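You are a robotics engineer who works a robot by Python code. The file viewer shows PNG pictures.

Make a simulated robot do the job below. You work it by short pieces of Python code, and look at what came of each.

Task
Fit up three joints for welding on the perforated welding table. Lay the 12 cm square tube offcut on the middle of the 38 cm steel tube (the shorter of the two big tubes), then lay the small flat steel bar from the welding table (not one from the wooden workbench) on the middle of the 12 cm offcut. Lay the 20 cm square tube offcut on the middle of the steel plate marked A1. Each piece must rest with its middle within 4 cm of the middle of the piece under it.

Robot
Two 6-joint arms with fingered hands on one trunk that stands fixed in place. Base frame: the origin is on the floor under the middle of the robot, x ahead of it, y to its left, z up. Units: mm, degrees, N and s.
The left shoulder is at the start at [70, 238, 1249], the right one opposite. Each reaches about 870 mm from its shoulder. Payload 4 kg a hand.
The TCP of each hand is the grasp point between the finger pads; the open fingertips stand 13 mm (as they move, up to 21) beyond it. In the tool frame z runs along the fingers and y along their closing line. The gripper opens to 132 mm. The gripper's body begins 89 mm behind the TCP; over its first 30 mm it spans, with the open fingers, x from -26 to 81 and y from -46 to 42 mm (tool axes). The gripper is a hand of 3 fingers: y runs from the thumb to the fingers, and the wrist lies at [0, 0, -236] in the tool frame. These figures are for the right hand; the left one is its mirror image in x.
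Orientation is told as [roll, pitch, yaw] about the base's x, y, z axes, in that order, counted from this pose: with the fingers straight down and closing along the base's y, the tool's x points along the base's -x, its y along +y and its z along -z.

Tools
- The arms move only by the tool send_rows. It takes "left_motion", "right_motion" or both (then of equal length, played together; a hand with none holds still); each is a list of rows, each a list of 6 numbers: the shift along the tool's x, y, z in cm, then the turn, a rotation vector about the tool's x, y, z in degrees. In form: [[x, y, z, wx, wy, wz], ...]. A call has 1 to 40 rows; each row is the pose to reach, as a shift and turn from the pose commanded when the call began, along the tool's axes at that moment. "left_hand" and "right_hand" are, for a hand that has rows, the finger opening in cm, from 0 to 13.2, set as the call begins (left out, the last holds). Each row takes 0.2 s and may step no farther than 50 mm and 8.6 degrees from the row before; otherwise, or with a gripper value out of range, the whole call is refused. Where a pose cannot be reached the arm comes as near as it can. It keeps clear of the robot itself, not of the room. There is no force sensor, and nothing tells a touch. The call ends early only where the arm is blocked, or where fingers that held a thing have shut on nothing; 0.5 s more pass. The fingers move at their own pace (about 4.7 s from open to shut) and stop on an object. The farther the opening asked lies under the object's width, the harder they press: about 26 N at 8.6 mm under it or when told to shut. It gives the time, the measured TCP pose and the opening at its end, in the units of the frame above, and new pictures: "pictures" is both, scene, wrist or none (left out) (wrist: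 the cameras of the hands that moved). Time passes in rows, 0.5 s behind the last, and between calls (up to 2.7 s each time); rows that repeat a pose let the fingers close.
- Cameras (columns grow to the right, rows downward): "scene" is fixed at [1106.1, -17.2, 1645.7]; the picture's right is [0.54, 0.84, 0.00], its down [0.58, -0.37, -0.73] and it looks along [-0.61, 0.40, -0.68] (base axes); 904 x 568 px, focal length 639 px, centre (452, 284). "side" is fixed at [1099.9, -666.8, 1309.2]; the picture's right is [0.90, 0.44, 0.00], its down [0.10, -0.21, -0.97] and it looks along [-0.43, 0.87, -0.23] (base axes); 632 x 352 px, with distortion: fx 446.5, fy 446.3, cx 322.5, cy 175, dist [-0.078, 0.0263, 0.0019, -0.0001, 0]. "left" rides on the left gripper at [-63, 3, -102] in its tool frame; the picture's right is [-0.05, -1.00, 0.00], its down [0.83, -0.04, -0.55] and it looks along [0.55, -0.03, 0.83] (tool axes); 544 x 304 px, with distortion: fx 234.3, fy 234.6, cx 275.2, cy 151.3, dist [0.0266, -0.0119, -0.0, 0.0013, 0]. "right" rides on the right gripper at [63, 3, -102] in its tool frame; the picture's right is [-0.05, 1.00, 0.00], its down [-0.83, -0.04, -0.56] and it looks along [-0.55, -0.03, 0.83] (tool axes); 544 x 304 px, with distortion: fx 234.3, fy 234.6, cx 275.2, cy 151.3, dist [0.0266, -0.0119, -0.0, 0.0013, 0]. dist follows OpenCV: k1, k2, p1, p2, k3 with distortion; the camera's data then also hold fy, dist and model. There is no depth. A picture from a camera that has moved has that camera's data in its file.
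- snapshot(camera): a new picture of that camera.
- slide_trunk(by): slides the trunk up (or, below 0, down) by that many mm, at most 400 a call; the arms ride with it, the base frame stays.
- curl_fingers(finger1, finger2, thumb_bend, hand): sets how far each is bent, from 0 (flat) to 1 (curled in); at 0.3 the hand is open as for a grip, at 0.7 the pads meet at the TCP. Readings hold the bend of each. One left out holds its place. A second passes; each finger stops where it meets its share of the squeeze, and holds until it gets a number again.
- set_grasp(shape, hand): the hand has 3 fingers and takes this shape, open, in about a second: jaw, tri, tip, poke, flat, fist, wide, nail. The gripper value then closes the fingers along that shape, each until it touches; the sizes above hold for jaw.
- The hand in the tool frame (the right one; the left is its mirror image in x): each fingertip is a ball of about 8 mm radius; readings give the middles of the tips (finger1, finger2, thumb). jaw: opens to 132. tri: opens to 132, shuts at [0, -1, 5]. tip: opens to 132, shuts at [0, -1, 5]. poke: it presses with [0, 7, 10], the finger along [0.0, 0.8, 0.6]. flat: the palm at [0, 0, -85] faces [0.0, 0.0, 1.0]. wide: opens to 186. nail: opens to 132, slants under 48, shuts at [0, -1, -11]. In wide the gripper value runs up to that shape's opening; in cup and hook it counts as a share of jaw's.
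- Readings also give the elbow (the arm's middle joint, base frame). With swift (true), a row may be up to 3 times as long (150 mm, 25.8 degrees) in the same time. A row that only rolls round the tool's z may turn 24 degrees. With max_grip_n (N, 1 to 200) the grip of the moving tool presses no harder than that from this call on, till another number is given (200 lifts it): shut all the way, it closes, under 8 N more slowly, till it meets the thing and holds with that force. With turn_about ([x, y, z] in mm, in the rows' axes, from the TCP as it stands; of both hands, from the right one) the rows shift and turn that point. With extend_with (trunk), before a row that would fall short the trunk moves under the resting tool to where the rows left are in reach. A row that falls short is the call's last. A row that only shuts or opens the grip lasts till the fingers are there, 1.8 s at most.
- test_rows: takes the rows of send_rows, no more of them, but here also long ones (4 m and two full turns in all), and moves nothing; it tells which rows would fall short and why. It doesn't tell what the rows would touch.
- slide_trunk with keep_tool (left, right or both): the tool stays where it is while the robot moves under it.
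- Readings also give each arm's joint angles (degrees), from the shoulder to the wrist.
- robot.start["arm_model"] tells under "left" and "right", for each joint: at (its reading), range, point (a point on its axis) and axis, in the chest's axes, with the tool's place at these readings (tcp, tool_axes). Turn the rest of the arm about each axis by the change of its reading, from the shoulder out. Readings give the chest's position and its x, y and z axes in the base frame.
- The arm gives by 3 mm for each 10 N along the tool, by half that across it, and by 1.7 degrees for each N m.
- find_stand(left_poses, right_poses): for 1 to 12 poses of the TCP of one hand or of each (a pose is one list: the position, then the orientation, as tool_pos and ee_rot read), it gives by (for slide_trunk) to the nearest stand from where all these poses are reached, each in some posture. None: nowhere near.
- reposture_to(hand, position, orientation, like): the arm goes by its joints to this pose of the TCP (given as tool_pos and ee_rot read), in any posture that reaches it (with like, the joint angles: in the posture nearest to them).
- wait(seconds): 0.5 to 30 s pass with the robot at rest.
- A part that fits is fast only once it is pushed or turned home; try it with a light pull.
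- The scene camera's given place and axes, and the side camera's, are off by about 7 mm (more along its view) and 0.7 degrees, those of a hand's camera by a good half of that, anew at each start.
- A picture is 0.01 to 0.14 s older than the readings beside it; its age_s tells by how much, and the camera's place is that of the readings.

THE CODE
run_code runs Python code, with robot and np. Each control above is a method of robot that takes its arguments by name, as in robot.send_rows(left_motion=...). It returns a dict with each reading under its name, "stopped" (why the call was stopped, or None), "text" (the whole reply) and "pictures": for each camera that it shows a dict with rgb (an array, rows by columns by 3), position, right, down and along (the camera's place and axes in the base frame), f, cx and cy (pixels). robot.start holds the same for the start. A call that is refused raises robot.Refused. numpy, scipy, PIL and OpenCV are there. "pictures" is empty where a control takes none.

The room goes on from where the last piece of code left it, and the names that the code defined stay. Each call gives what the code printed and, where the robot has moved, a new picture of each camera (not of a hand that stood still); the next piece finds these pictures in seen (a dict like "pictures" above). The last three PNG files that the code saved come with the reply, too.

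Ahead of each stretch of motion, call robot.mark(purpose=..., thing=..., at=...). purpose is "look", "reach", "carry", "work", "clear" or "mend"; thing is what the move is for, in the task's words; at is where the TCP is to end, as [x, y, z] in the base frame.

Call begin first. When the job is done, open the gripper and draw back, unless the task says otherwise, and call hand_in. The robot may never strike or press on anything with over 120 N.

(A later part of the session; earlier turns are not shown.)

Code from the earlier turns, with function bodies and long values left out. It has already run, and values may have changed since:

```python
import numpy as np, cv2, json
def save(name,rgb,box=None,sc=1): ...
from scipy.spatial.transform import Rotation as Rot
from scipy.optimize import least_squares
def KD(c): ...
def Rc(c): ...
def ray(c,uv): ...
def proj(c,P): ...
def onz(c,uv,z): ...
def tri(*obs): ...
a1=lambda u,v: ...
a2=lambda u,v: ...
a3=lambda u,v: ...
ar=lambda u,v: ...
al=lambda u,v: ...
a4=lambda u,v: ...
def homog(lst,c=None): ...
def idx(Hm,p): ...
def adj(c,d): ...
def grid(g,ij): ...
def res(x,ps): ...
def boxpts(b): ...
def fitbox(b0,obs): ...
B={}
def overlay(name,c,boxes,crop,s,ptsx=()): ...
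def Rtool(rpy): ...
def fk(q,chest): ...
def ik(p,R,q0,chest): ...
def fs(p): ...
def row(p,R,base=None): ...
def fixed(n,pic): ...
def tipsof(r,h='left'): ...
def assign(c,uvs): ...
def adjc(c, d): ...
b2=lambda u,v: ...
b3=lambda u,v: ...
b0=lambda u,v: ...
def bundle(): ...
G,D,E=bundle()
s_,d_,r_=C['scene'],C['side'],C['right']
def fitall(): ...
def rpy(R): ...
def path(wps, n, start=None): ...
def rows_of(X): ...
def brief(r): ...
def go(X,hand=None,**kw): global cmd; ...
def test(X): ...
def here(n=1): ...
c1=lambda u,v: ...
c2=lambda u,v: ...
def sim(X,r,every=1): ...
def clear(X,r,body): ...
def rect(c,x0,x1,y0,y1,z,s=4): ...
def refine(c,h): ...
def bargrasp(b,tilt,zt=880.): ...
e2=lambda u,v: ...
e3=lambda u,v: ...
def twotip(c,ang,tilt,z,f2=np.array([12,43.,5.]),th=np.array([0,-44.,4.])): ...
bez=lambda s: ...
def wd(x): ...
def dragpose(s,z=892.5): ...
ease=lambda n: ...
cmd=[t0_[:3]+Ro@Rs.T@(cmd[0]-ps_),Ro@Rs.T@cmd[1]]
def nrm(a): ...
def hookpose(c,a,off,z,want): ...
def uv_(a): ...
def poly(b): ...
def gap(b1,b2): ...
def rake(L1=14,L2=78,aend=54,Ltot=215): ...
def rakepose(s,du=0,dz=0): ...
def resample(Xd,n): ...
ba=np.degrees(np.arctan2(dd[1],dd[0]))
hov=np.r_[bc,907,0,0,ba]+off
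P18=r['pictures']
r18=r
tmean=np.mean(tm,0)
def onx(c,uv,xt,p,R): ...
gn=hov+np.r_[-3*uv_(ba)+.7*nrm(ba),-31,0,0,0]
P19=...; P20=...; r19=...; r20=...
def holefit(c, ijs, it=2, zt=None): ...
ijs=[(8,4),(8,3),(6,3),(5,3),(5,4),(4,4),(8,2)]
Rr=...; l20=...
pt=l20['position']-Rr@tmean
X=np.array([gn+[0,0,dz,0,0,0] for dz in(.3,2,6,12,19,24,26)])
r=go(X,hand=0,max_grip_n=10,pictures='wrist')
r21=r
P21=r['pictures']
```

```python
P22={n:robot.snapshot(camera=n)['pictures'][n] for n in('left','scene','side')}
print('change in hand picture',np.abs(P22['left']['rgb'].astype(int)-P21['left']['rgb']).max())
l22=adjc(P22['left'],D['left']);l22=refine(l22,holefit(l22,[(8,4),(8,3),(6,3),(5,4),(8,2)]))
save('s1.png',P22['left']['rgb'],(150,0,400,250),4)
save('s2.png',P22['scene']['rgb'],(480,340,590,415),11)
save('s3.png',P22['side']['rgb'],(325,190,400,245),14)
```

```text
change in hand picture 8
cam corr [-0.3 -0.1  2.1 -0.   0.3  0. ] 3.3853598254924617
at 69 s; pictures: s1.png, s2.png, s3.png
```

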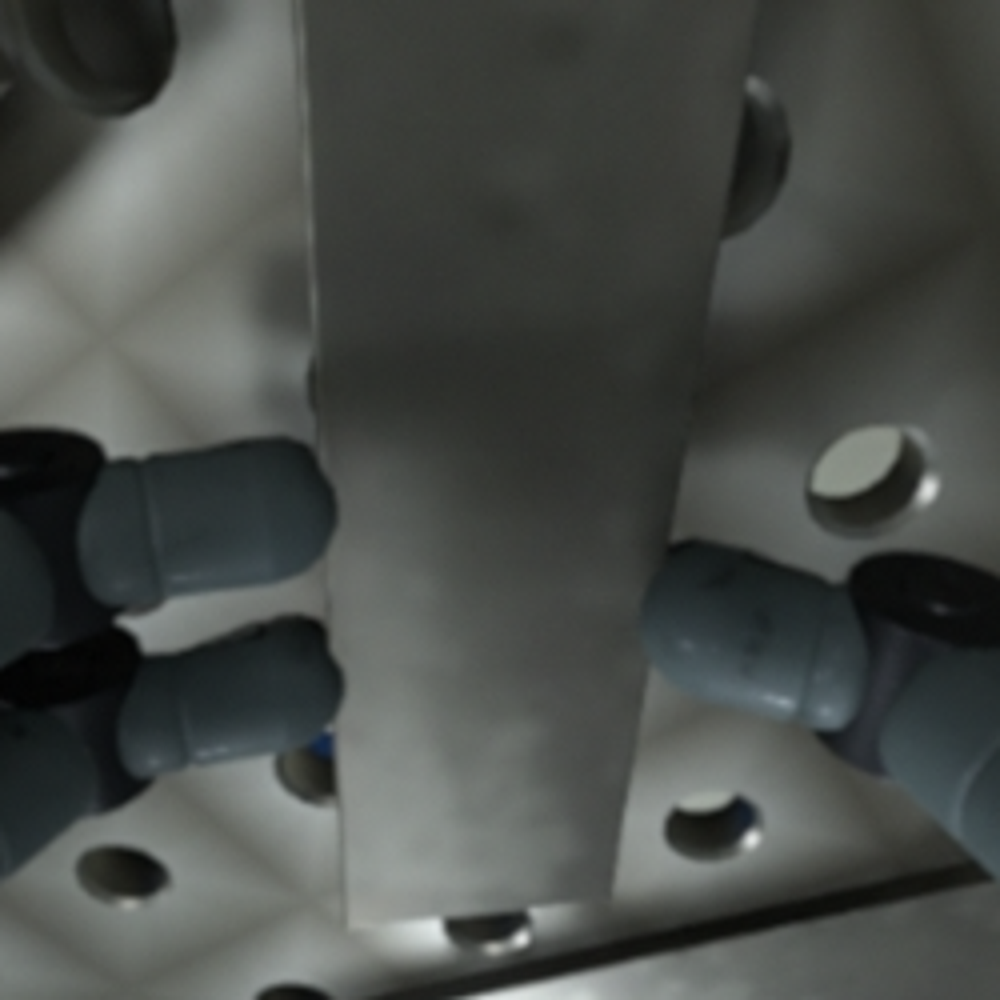

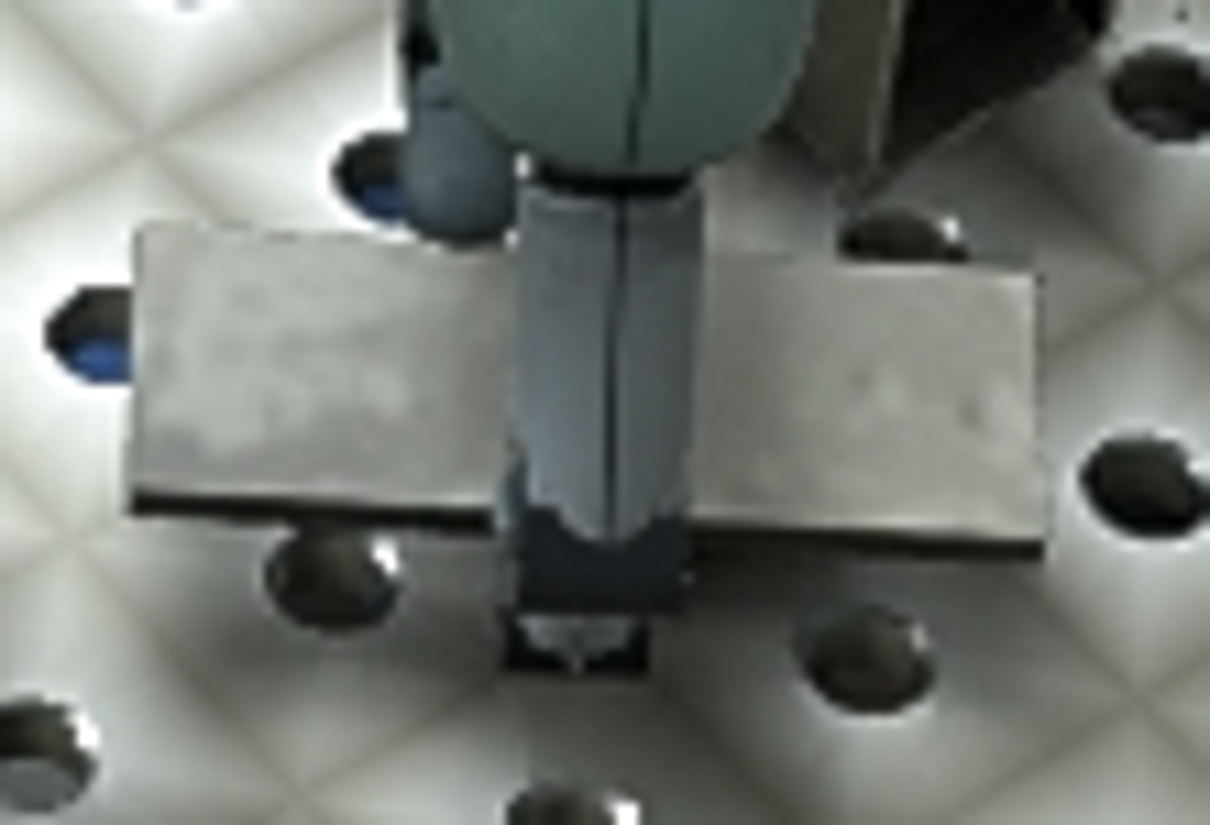

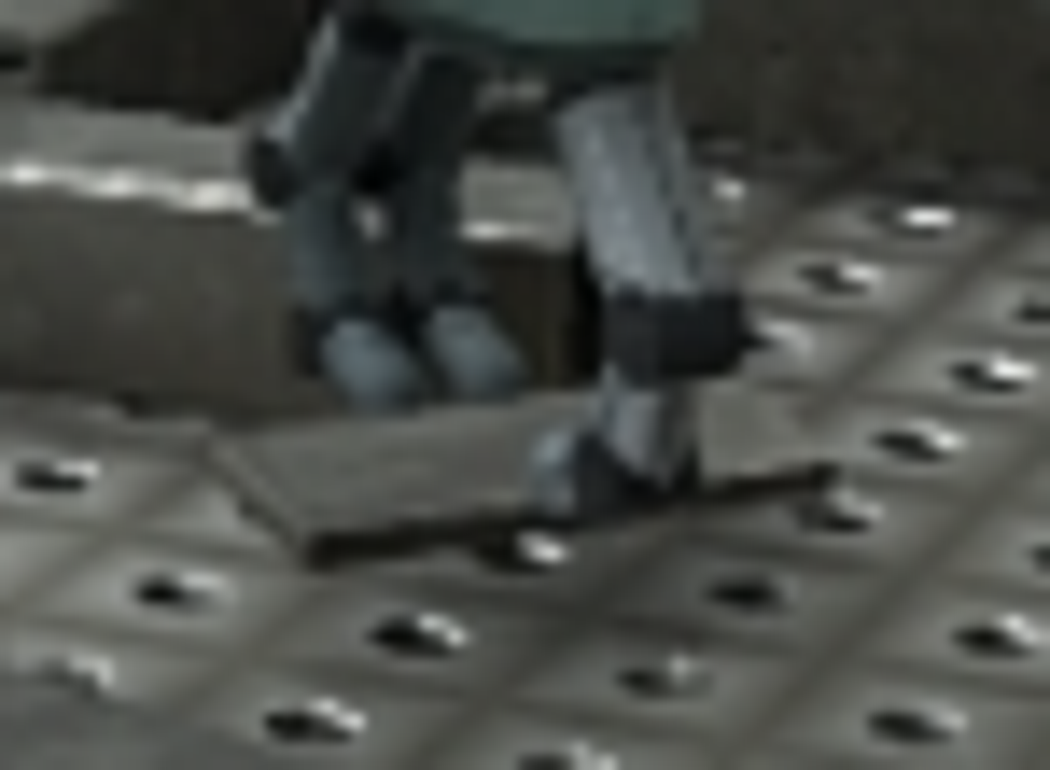

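```python
f1=lambda u,v:(150+u/4-.5,v/4-.5);f2_=lambda u,v:(480+u/11-.5,340+v/11-.5);f3=lambda u,v:(325+u/14-.5,190+v/14-.5)
def barP(x,k): return x[:3]+Rot.from_euler('xyz',x[3:],degrees=True).apply([60*k[0],19.8*k[1],6.3*(k[2]-1)])
def fit6(x0,obs,lines=()):
    def f(x):
        r=[proj(c,barP(x,k))[0]-np.array(uv) for c,uv,k in obs]
        for c,uv,j in lines:
            o,d=ray(c,uv);A,Bb=barP(x,(-1,j,1)),barP(x,(1,j,1));n=np.cross(A-o,Bb-o);r.append([c['f']*d@n/np.linalg.norm(n)])
        return np.concatenate(r)
    o=least_squares(f,x0);print('top centre, rpy',o.x,'rms',np.sqrt(np.mean(o.fun**2)).round(2));return o.x
xb=fit6(np.array([682,408,906,10,0,53.]),[(s_,f2_(135,222),(-1,1,1)),(s_,f2_(1041,272),(1,1,1)),(s_,f2_(1047,539),(1,-1,1)),(s_,f2_(131,492),(-1,-1,1)),(d_,f3(305,538),(-1,-1,1)),(d_,f3(840,461),(1,-1,1)),(l22,f1(344,929),(-1,1,1)),(l22,f1(612,900),(-1,-1,1))],[(l22,f1(294,10),1),(l22,f1(313,300),1),(l22,f1(745,90),-1),(l22,f1(722,235),-1)])
Rb=Rot.from_euler('xyz',xb[3:],degrees=True).as_matrix()
R21=Rtool(r21['left_ee_rot']);pt=l22['position']-R21@tmean;print('TCP',pt)
for t in r21['left_fingertips']: print('tip in bar frame',Rb.T@(pt+R21@np.array(t)-xb[:3]))
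print('bar in tool',R21.T@(xb[:3]-pt))
```

```text
top centre, rpy [684.3 407.4 908.8  10.3   1.9  53.2] rms 0.26
TCP [680.2 405.9 901.3]
tip in bar frame [ 8.5 25.8 -0.6]
tip in bar frame [-15.8  26.1  -2.1]
tip in bar frame [ -3.5 -23.5   7.4]
bar in tool [-3.6 -2.4 -7.5]
at 69 s; pictures: none, as the robot has not moved
```

```python
def gray(p): return cv2.cvtColor(p['rgb'].astype(np.uint8),cv2.COLOR_RGB2GRAY).astype(float)
r=robot.slide_trunk(by=115);brief(r);cmd[0]=cmd[0]+[0,0,115];print(here()[0]);r23=r
P23={n:robot.snapshot(camera=n)['pictures'][n] for n in('left','scene','side')}
a=np.hstack([P22['left']['rgb'][:250,190:360],P23['left']['rgb'][:250,190:360]]);save('s1.png',a,None,4)
overlay('s2.png',fixed('scene',P23['scene']),[[478,734,90,120,47,47,936],B['T']],(555,160,655,240),12)
```

```text
t 71.1 stopped None pos [681.3, 405.6, 1016.7] rot [0.2, 0.1, 53.0] w 31.5 
 tips [[-12.3, 23.1, -11.2], [12.1, 23.6, -10.5], [-0.2, -26.9, -10.8]] bend [0.65, 0.65, 0.48] 
 q [72.6, 15.9, 0.0, 32.2, 4.8, -105.3, 129.1] elbow [372.3, 329.3, 1202.0] chest [6.0, 2.1, 1264.6]
[ 681.   405.7 1017.8    0.     0.    53.1]
at 71 s; pictures: scene, right, left, side, s1.png, s2.png
```

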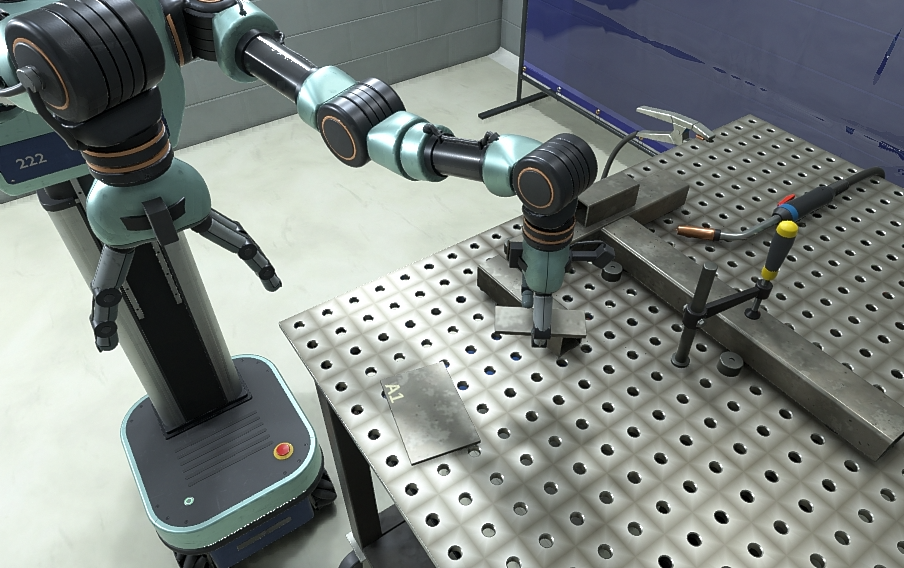

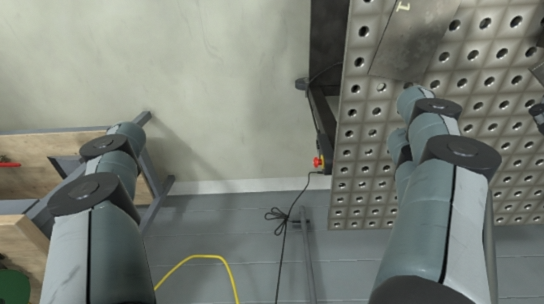

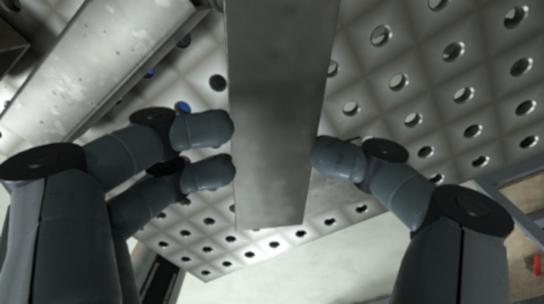

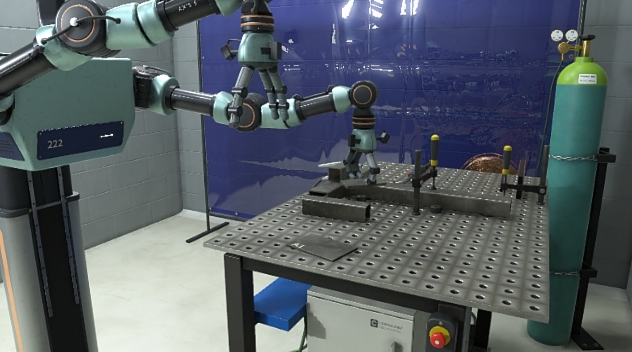

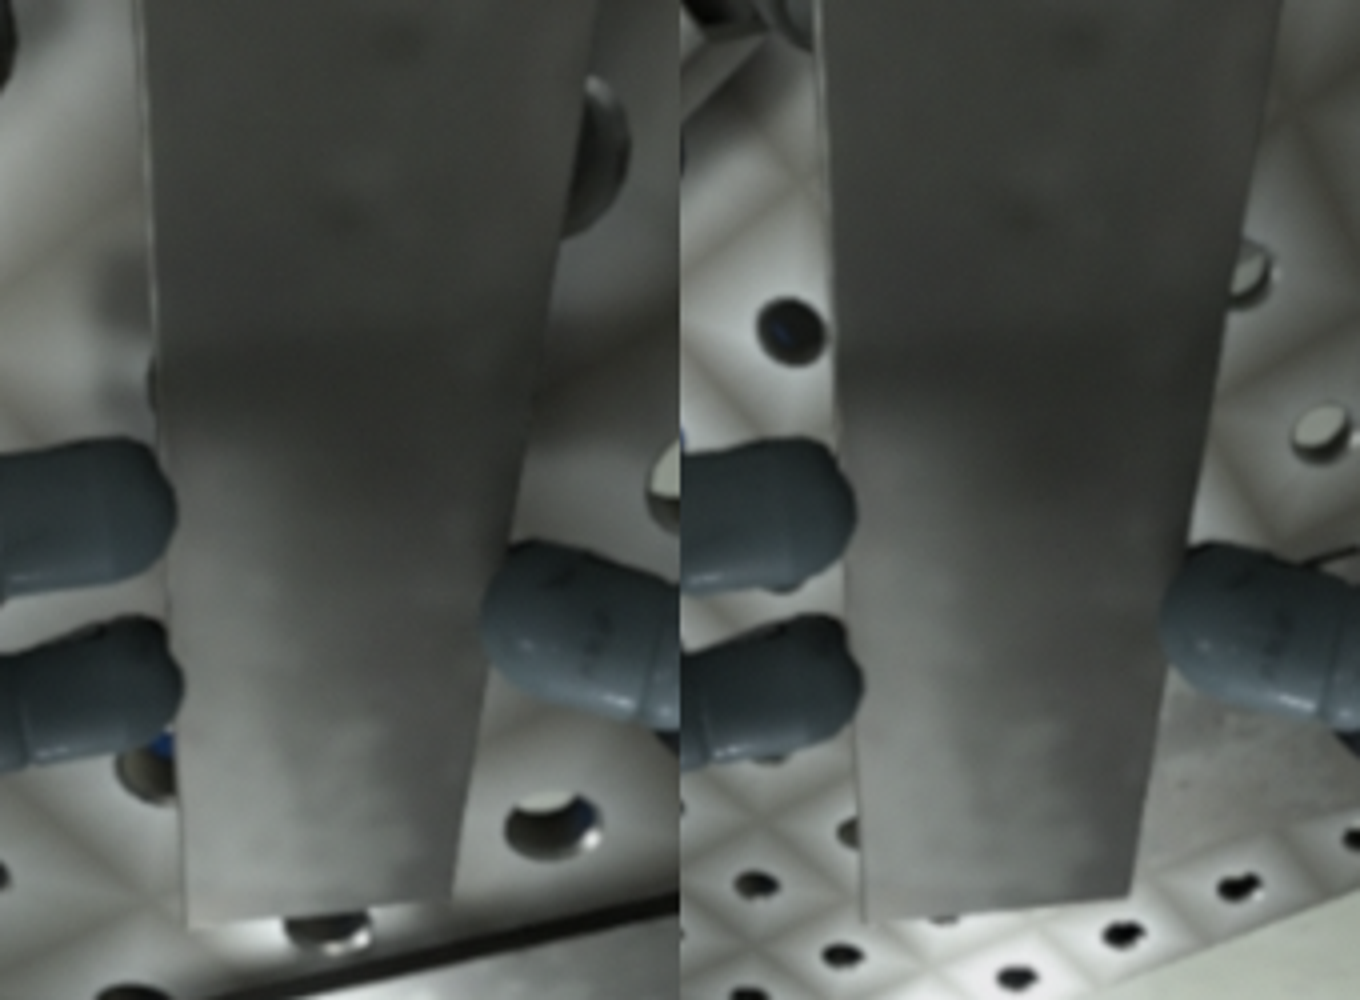

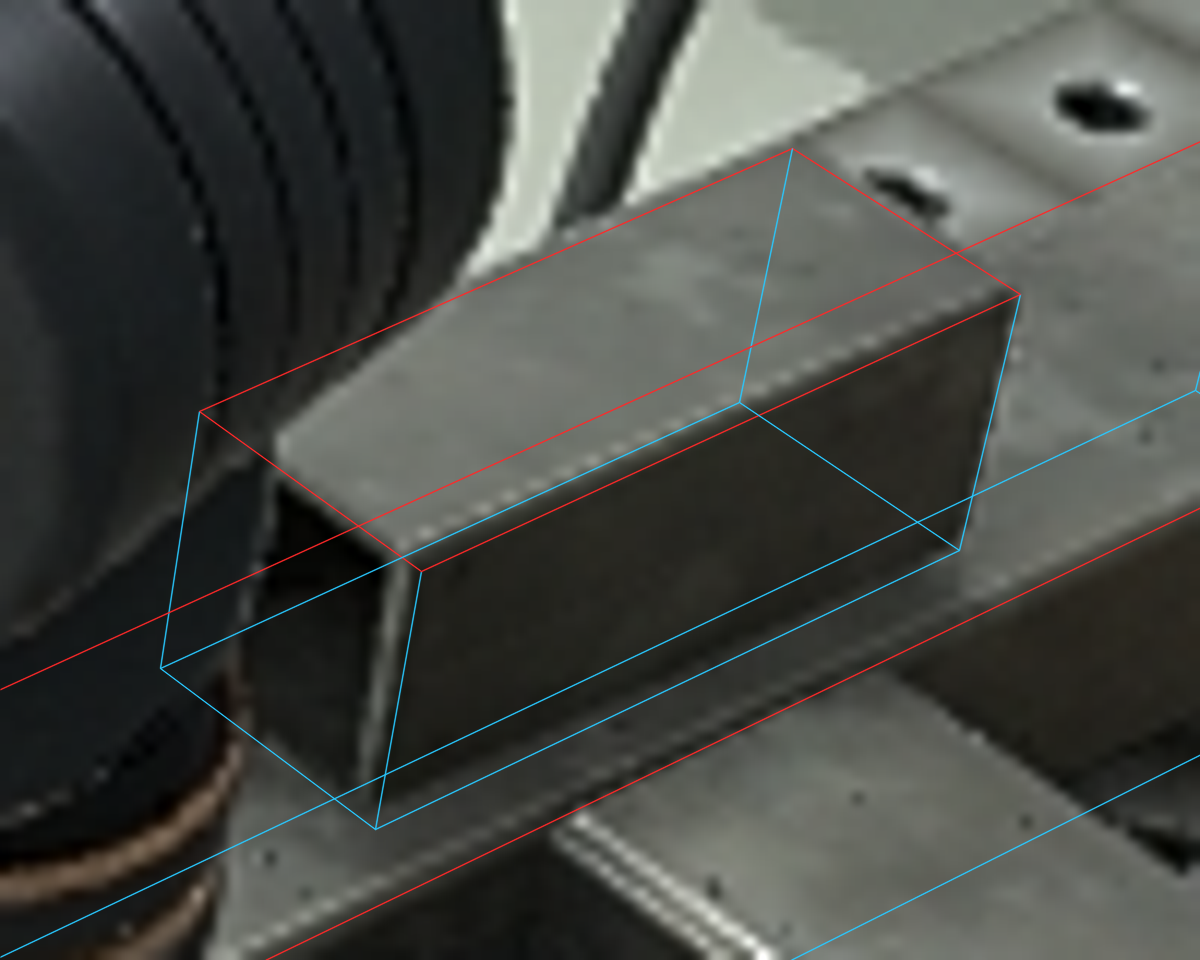

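```python
ob=[-7,-3,90];bt=np.array([-3.6,-2.4,-7.3])
pb=np.array([476,734,983+6.3])-Rtool(ob)@bt;print(pb)
X=path([[625,600,1024,-2,-3,74],np.r_[pb+[25,-20,38],ob],np.r_[pb+[0,0,12],ob]],17)
sim(X,r,2);clear(X,r,[np.array([-64,-22,0]),np.array([0,-70,-50]),np.array([-82,0,-100])])
if test(X):
    robot.mark(purpose="carry",thing="small flat steel bar",at=pb.round().tolist())
    r=go(X);r24=r
    P24={n:robot.snapshot(camera=n)['pictures'][n] for n in('left','scene','side')}
    save('s1.png',P24['left']['rgb'],None,3)
    save('s2.png',P24['scene']['rgb'],(555,145,655,230),12)
    save('s3.png',P24['side']['rgb'],(310,135,380,195),14)
```

```text
[474.5 730.8 981.6]
[ 680.  409. 1018.   -0.   -0.   53.] [  72.   16.   32.    5. -105.  129.] 0.0 elb [ 378.  329. 1199.] wr [ 680.  409. 1254.] post 225.0
[ 672.  434. 1019.   -0.   -0.   56.] [  71.   19.   34.    6. -106.  130.] 0.0 elb [ 373.  343. 1195.] wr [ 670.  434. 1255.] post 206.0
[ 657.  481. 1020.   -1.   -1.   61.] [  70.   24.   35.    8. -106.  131.] 0.0 elb [ 362.  368. 1192.] wr [ 652.  479. 1256.] post 176.0
[ 634.  542. 1021.   -2.   -2.   68.] [  69.   30.   35.   11. -104.  133.] 0.0 elb [ 346.  399. 1194.] wr [ 624.  537. 1258.] post 157.0
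[ 601.  607. 1022.   -3.   -3.   76.] [  68.   37.   34.   14. -102.  134.] 0.0 elb [ 324.  432. 1197.] wr [ 586.  599. 1258.] post 172.0
[ 556.  661. 1022.   -5.   -3.   83.] [  62.   45.   40.   22. -103.  138.] 0.0 elb [ 289.  466. 1183.] wr [ 535.  651. 1257.] post 222.0
[ 512.  699. 1015.   -6.   -3.   88.] [  53.   53.   46.   32. -102.  142.] 0.0 elb [ 247.  495. 1171.] wr [ 486.  688. 1249.] post 274.0
[ 484.  723. 1001.   -7.   -3.   90.] [ 46.  58.  47.  39. -99. 143.] 0.0 elb [ 219.  510. 1168.] wr [ 455.  711. 1236.] post 309.0
[475. 731. 994.  -7.  -3.  90.] [ 44.  59.  47.  42. -98. 143.] 0.0 elb [ 211.  514. 1167.] wr [ 446.  719. 1228.] post 321.0
arm axis to table 307 to post 97 ik err 0.0 qmin [  44.   16.   32.    5. -106.  129.] qmax [ 72.  59.  47.  42. -98. 143.]
every row is in reach
left fingertips at the last pose, as now bent (base frame): [[448.0, 742.0, 1002.0], [448.0, 718.0, 1000.0], [499.0, 730.0, 1007.0]]
t 75.6 stopped None pos [473.5, 730.0, 993.0] rot [-6.9, -3.0, 89.9] w 32.1 
 tips [[-12.0, 24.5, -10.8], [11.9, 24.8, -9.1], [0.5, -25.9, -12.2]] bend [0.65, 0.64, 0.48] 
 q [43.8, 59.6, 0.0, 48.1, 42.0, -98.2, 143.2] elbow [204.2, 516.1, 1170.8] chest [5.3, 2.0, 1263.6]
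at 76 s; pictures: scene, left, side, s1.png, s2.png, s3.png
```

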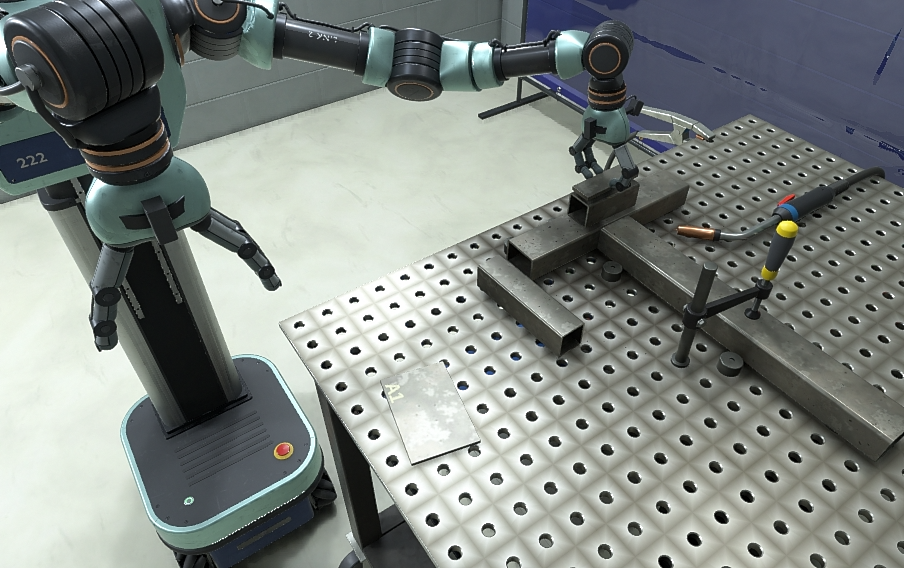

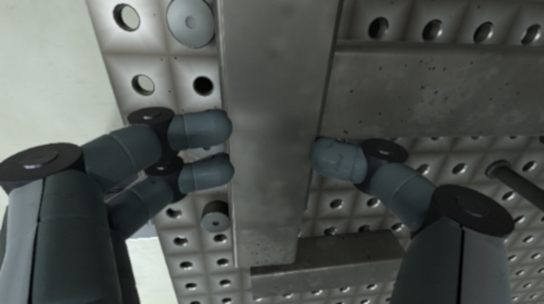

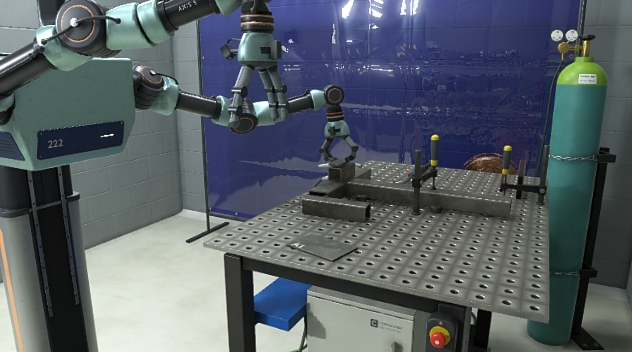

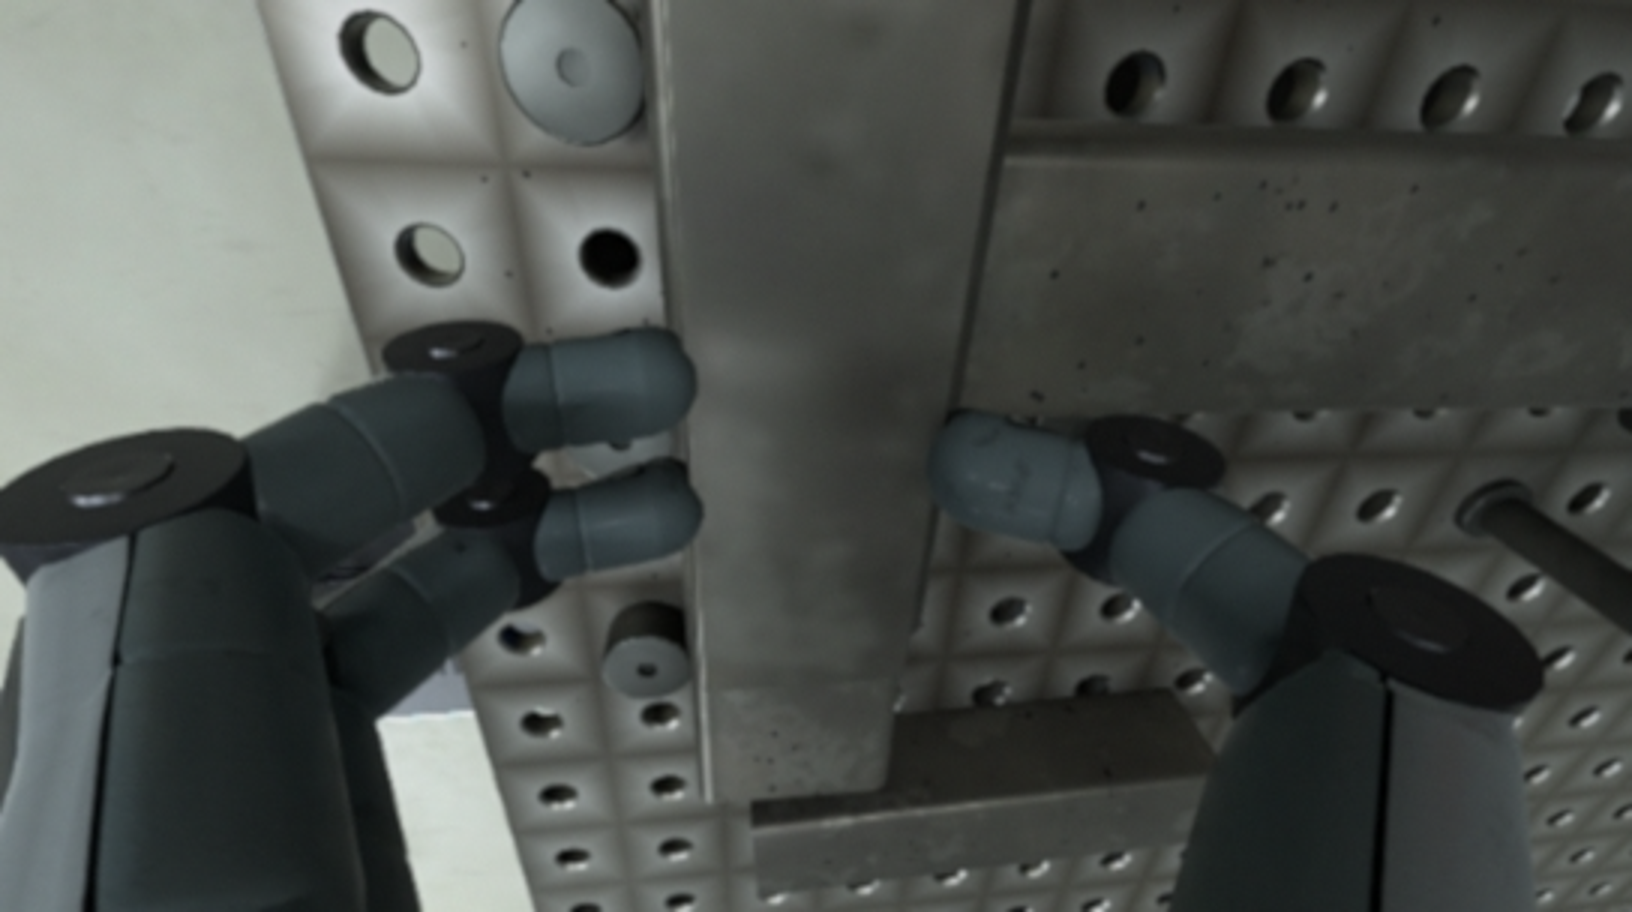

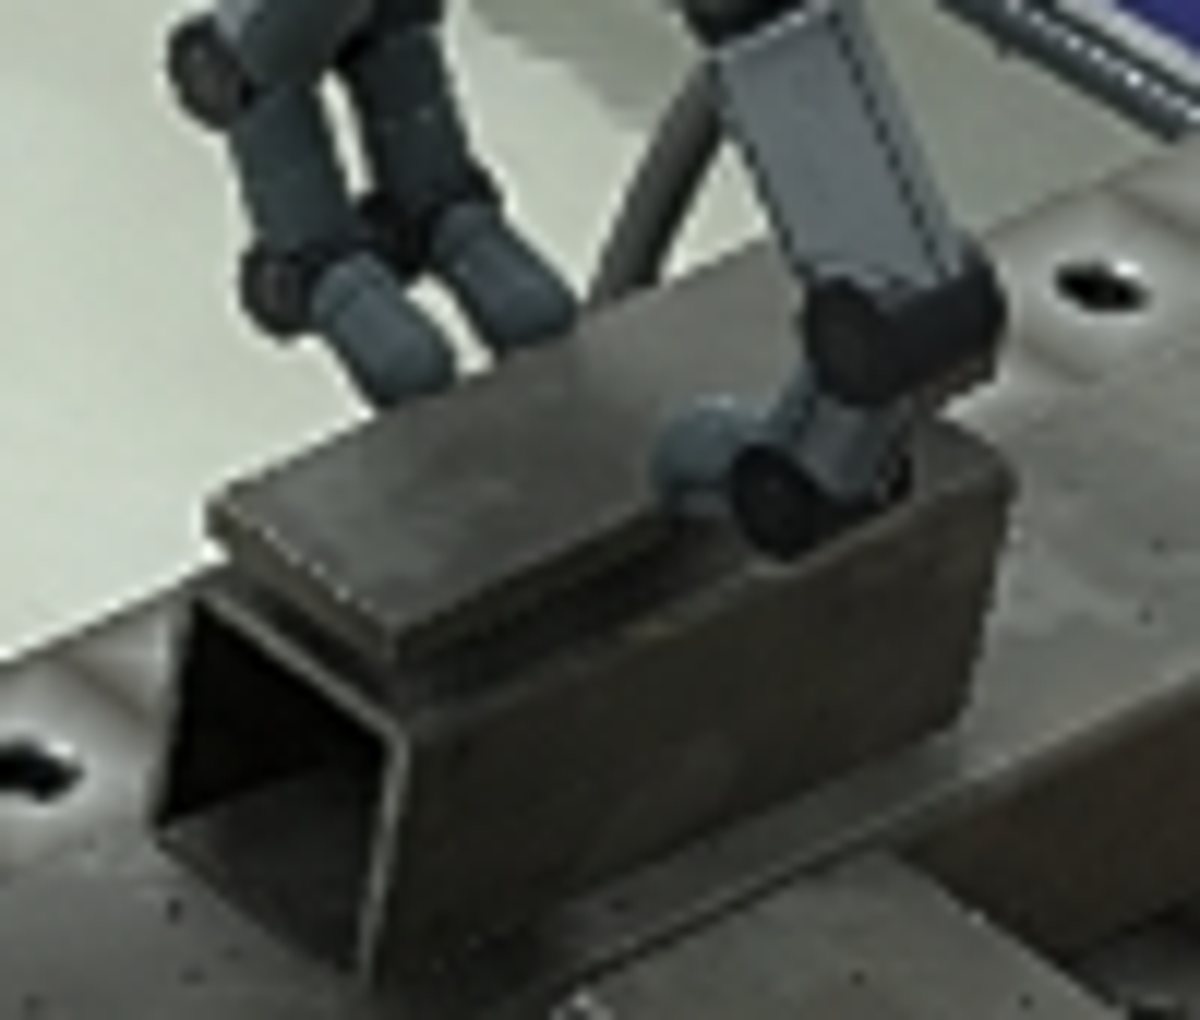

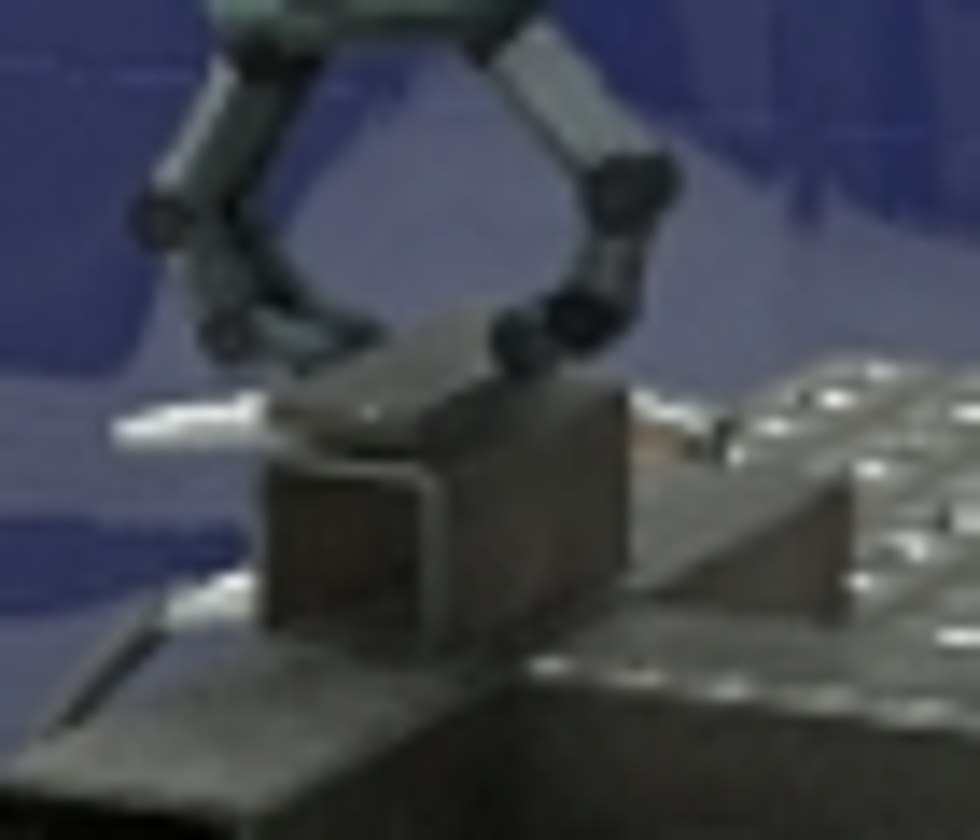

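```python
pb2=here()[0]+[1,0,-10,0,0,0]
r=go(path([pb2],5));print(pb2);r25=r
P25={n:robot.snapshot(camera=n)['pictures'][n] for n in('left','scene','side')}
save('s2.png',P25['scene']['rgb'],(555,145,655,230),12)
save('s3.png',P25['side']['rgb'],(310,135,380,195),14)
```

```text
t 76.7 stopped None pos [474.6, 731.4, 985.3] rot [-7.1, -3.0, 89.8] w 32.9 
 tips [[-12.2, 25.1, -9.8], [11.9, 24.8, -9.1], [0.5, -25.9, -12.2]] bend [0.64, 0.64, 0.47] 
 q [43.6, 59.1, 0.0, 47.1, 41.8, -97.0, 142.9] elbow [203.1, 514.3, 1165.7] chest [3.7, 2.7, 1264.1]
[475.5 730.8 983.6  -7.   -3.   90. ]
at 77 s; pictures: scene, left, side, s2.png, s3.png
```

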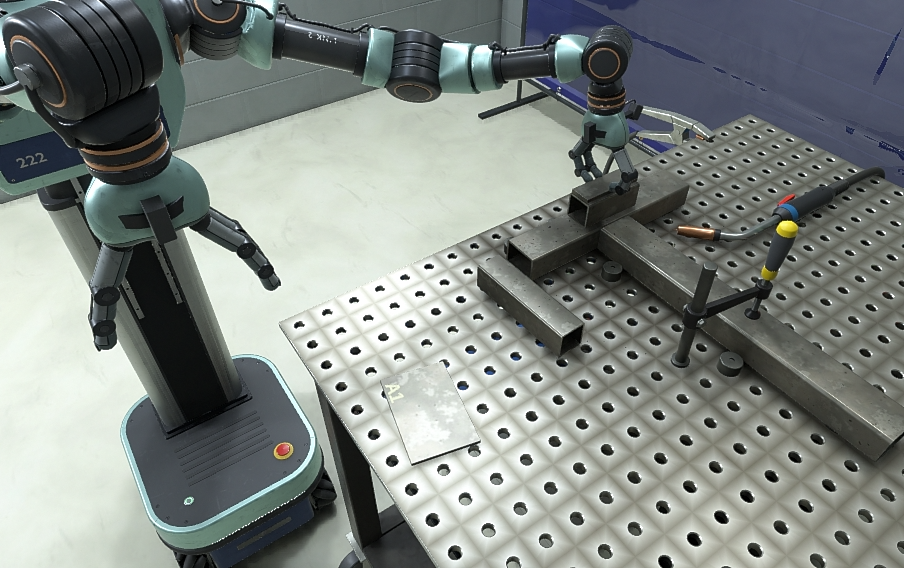

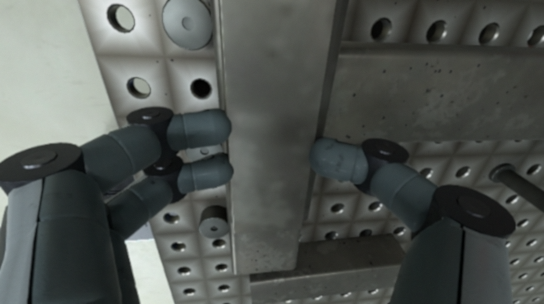

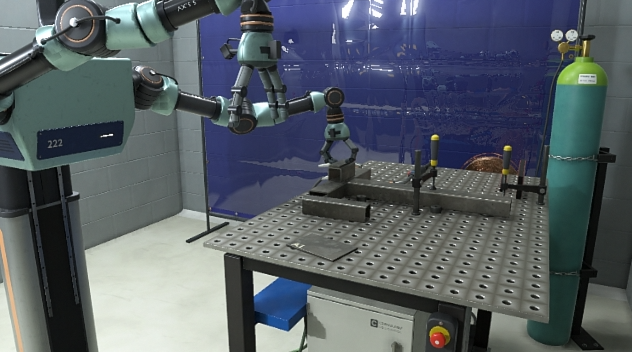

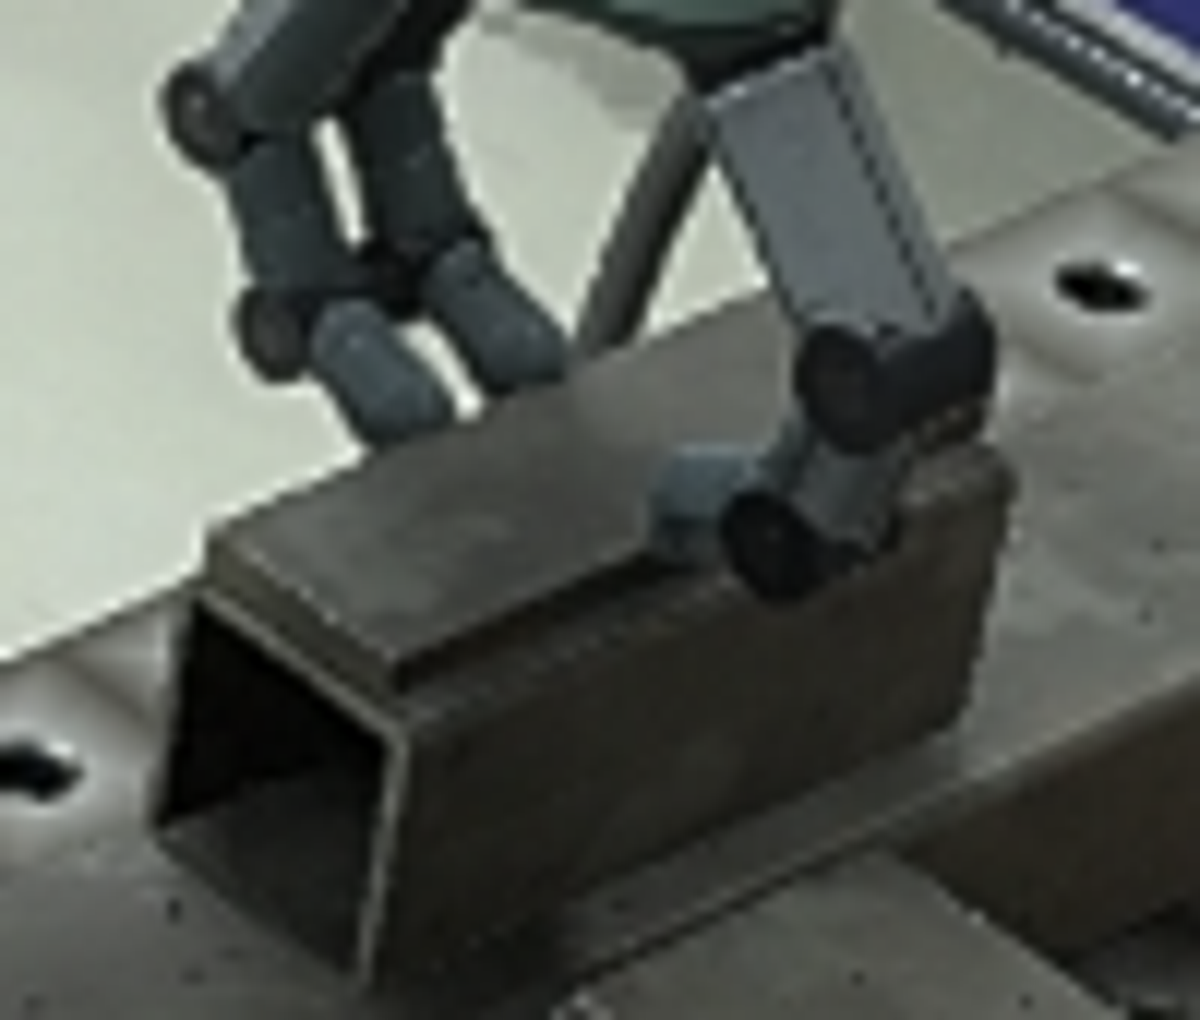

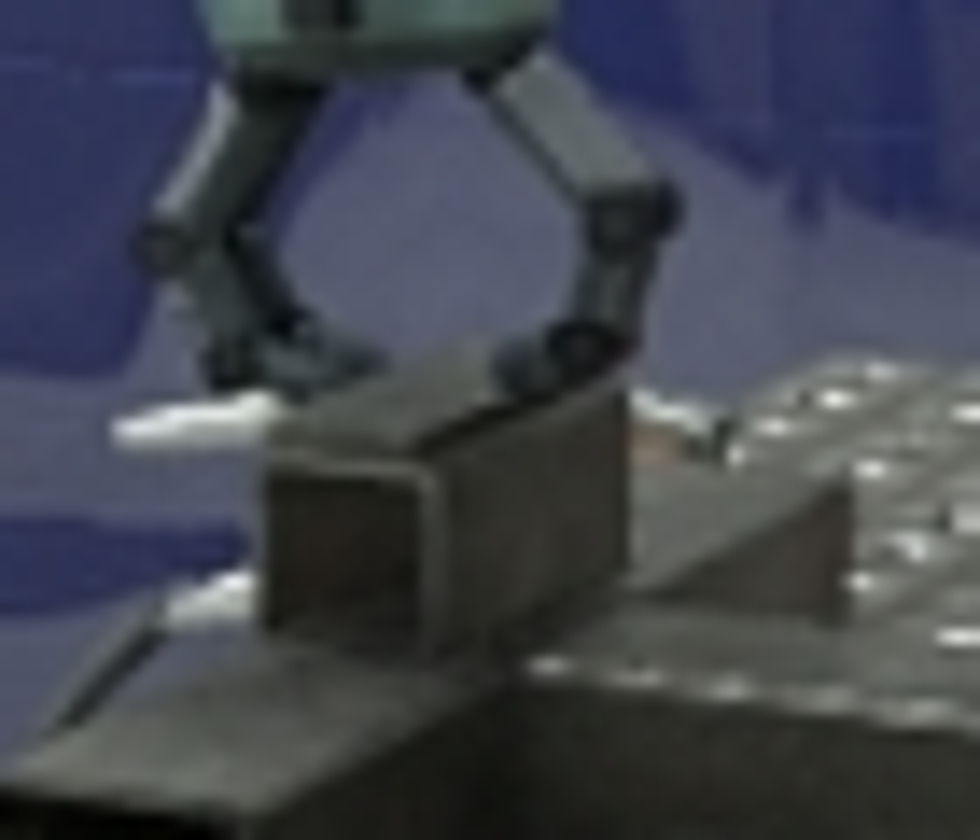

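```python
up=pb2+[3,-12,48,0,-4,0]
robot.mark(purpose="clear",thing="small flat steel bar",at=up[:3].round().tolist())
r=go(here(1),hand=4.8)
if r['left_gripper_width']>43:
    X=path([pb2+[0,0,25,0,0,0],up],6)
    if test(X):
        r=go(X,hand=6.0)
        r=robot.set_grasp(shape='jaw',hand='left');brief(r)
o20=[0,-20,3.3];g20=np.array([563.2,495,906])-5*Rtool(o20)[:,2]
pre20=np.r_[g20+[-5,0,50],o20]
X=path([[500,660,1060,-4,-16,68],[555,510,1030,0,-20,12],pre20],20);sim(X,r,2);test(X)
```

```text
t 78.1 stopped None pos [474.4, 730.8, 983.1] rot [-7.0, -3.0, 89.8] w 48.4 
 tips [[-12.0, 33.0, -9.5], [12.4, 32.1, -11.1], [0.4, -32.9, -11.5]] bend [0.58, 0.59, 0.42] 
 q [43.7, 58.8, 0.0, 46.7, 41.4, -96.8, 142.7] elbow [207.7, 513.6, 1164.2] chest [3.9, 2.8, 1264.0]
every row is in reach
left fingertips at the last pose, as now bent (base frame): [[443.0, 729.0, 1038.0], [444.0, 705.0, 1036.0], [509.0, 716.0, 1047.0]]
t 80.3 stopped None pos [477.5, 717.6, 1031.5] rot [-7.0, -6.7, 89.9] w 59.4 
 tips [[-12.5, 37.7, -3.0], [12.0, 38.1, -3.8], [-0.1, -39.1, -4.1]] bend [0.53, 0.53, 0.42] 
 q [42.2, 61.0, 0.0, 57.5, 42.1, -102.4, 148.4] elbow [195.5, 516.1, 1168.4] chest [3.9, 2.8, 1264.0]
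t 81.2 stopped None pos [477.5, 717.2, 1031.3] rot [-7.0, -6.7, 89.9] w 131.0 
 tips [[-12.1, 71.4, 6.6], [12.0, 71.7, 5.5], [0.5, -74.3, 5.2]] bend [0.32, 0.31, 0.31] 
 q [42.1, 61.0, 0.0, 57.5, 42.1, -102.4, 148.4] elbow [195.3, 516.9, 1170.2] chest [3.9, 2.7, 1264.0]
[ 479.  717. 1032.   -7.   -7.   89.] [  42.   61.   57.   41. -102.  148.] 0.0 elb [ 201.  518. 1167.] wr [ 450.  688. 1265.] post 312.0
[ 483.  706. 1037.   -6.   -9.   85.] [  40.   61.   62.   42. -103.  147.] 0.0 elb [ 198.  518. 1163.] wr [ 454.  672. 1269.] post 304.0
[ 491.  684. 1044.   -5.  -12.   77.] [  37.   61.   69.   43. -104.  144.] 0.0 elb [ 192.  519. 1157.] wr [ 459.  643. 1275.] post 290.0
[ 503.  653. 1049.   -4.  -14.   65.] [  34.   61.   77.   45. -105.  139.] 0.0 elb [ 186.  518. 1150.] wr [ 462.  607. 1278.] post 273.0
[ 516.  616. 1049.   -3.  -17.   52.] [  31.   60.   84.   47. -104.  132.] 0.0 elb [ 182.  516. 1141.] wr [ 464.  570. 1275.] post 257.0
[ 530.  577. 1043.   -2.  -18.   37.] [  29.   58.   89.   48. -103.  123.] 0.0 elb [ 184.  510. 1128.] wr [ 467.  539. 1268.] post 245.0
[ 543.  541. 1029.   -1.  -19.   23.] [  28.   55.   92.   49. -101.  113.] 0.0 elb [ 186.  501. 1113.] wr [ 471.  514. 1252.] post 241.0
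[ 552.  515. 1005.   -0.  -20.   13.] [ 25.  52.  94.  49. -98. 104.] 0.0 elb [ 185.  492. 1097.] wr [ 474.  499. 1228.] post 243.0
[556. 500. 979.  -0. -20.   6.] [ 23.  50.  94.  48. -95.  98.] 0.0 elb [ 181.  485. 1084.] wr [ 475.  492. 1201.] post 245.0
[556. 495. 963.  -0. -20.   4.] [ 21.  49.  93.  48. -93.  96.] 0.0 elb [ 178.  481. 1078.] wr [ 476.  490. 1185.] post 247.0
[556. 495. 961.   0. -20.   3.] [ 21.  49.  93.  48. -93.  95.] 0.0 elb [ 177.  481. 1077.] wr [ 476.  490. 1183.] post 247.0
every row is in reach
left fingertips at the last pose, as now bent (base frame): [[565.0, 566.0, 958.0], [542.0, 566.0, 950.0], [561.0, 421.0, 955.0]]
at 81 s; pictures: scene, left, side
```

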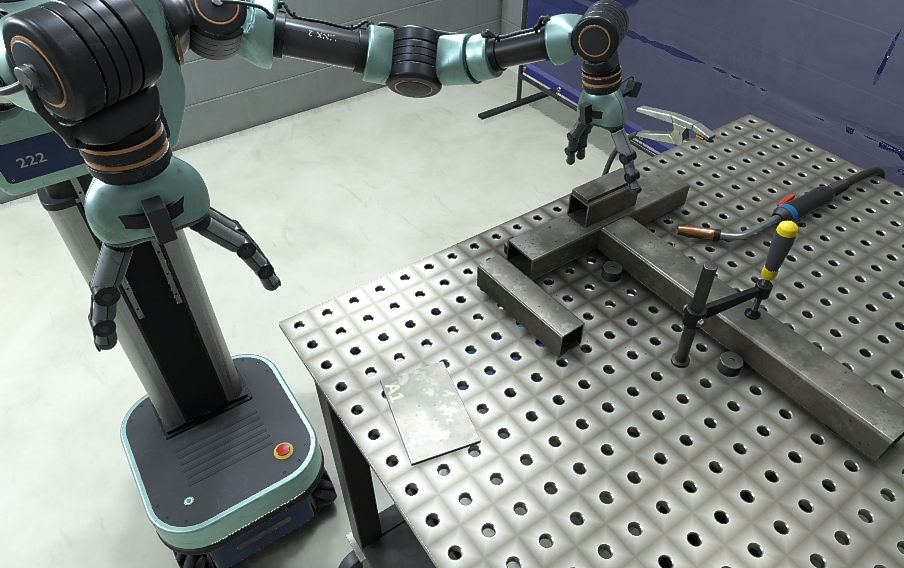

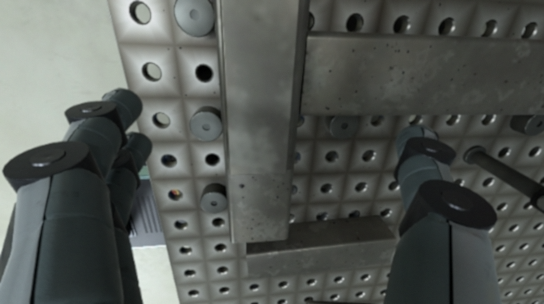

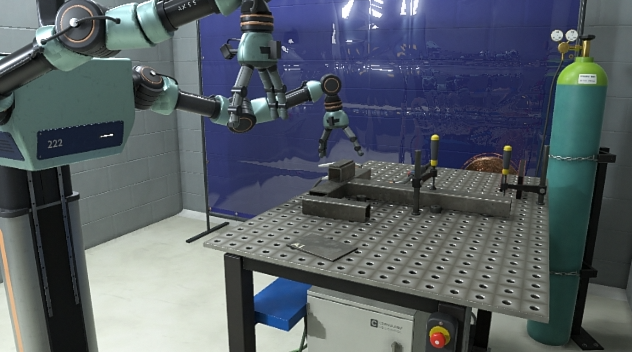

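```python
P26={k:dict(v) for k,v in seen.items()}; r26=r
o20=[0,-17,3.3];g20=np.array([563.2,495,904])-5*Rtool(o20)[:,2]+[.8,0,0]
X=path([[505,660,1058,-4,-15,68],[558,500,1030,0,-17,8],np.r_[g20+[0,0,55],o20],np.r_[g20,o20]],22)
st=np.degrees([Rot.from_matrix(Rtool(a[3:]).T@Rtool(b_[3:])).magnitude() for a,b_ in zip(X[:-1],X[1:])]).max();print(st)
if st<8.5 and test(X):
    robot.mark(purpose="reach",thing="20 cm square tube offcut",at=g20.round().tolist())
    r=go(X,hand=7.4,max_grip_n=200)
```

```text
7.6615046247971605
every row is in reach
left fingertips at the last pose, as now bent (base frame): [[570.0, 566.0, 906.0], [548.0, 566.0, 899.0], [567.0, 421.0, 903.0]]
t 86.6 stopped None pos [563.9, 494.9, 908.3] rot [0.1, -16.6, 3.4] w 73.0 
 tips [[-12.6, 43.9, 5.2], [11.8, 45.0, 4.7], [0.1, -46.3, 4.3]] bend [0.48, 0.48, 0.48] 
 q [22.1, 42.2, 0.0, 85.9, 40.9, -92.2, 90.5] elbow [188.5, 453.4, 1056.3] chest [3.5, 2.3, 1264.6]
at 87 s; pictures: scene, left, side
```

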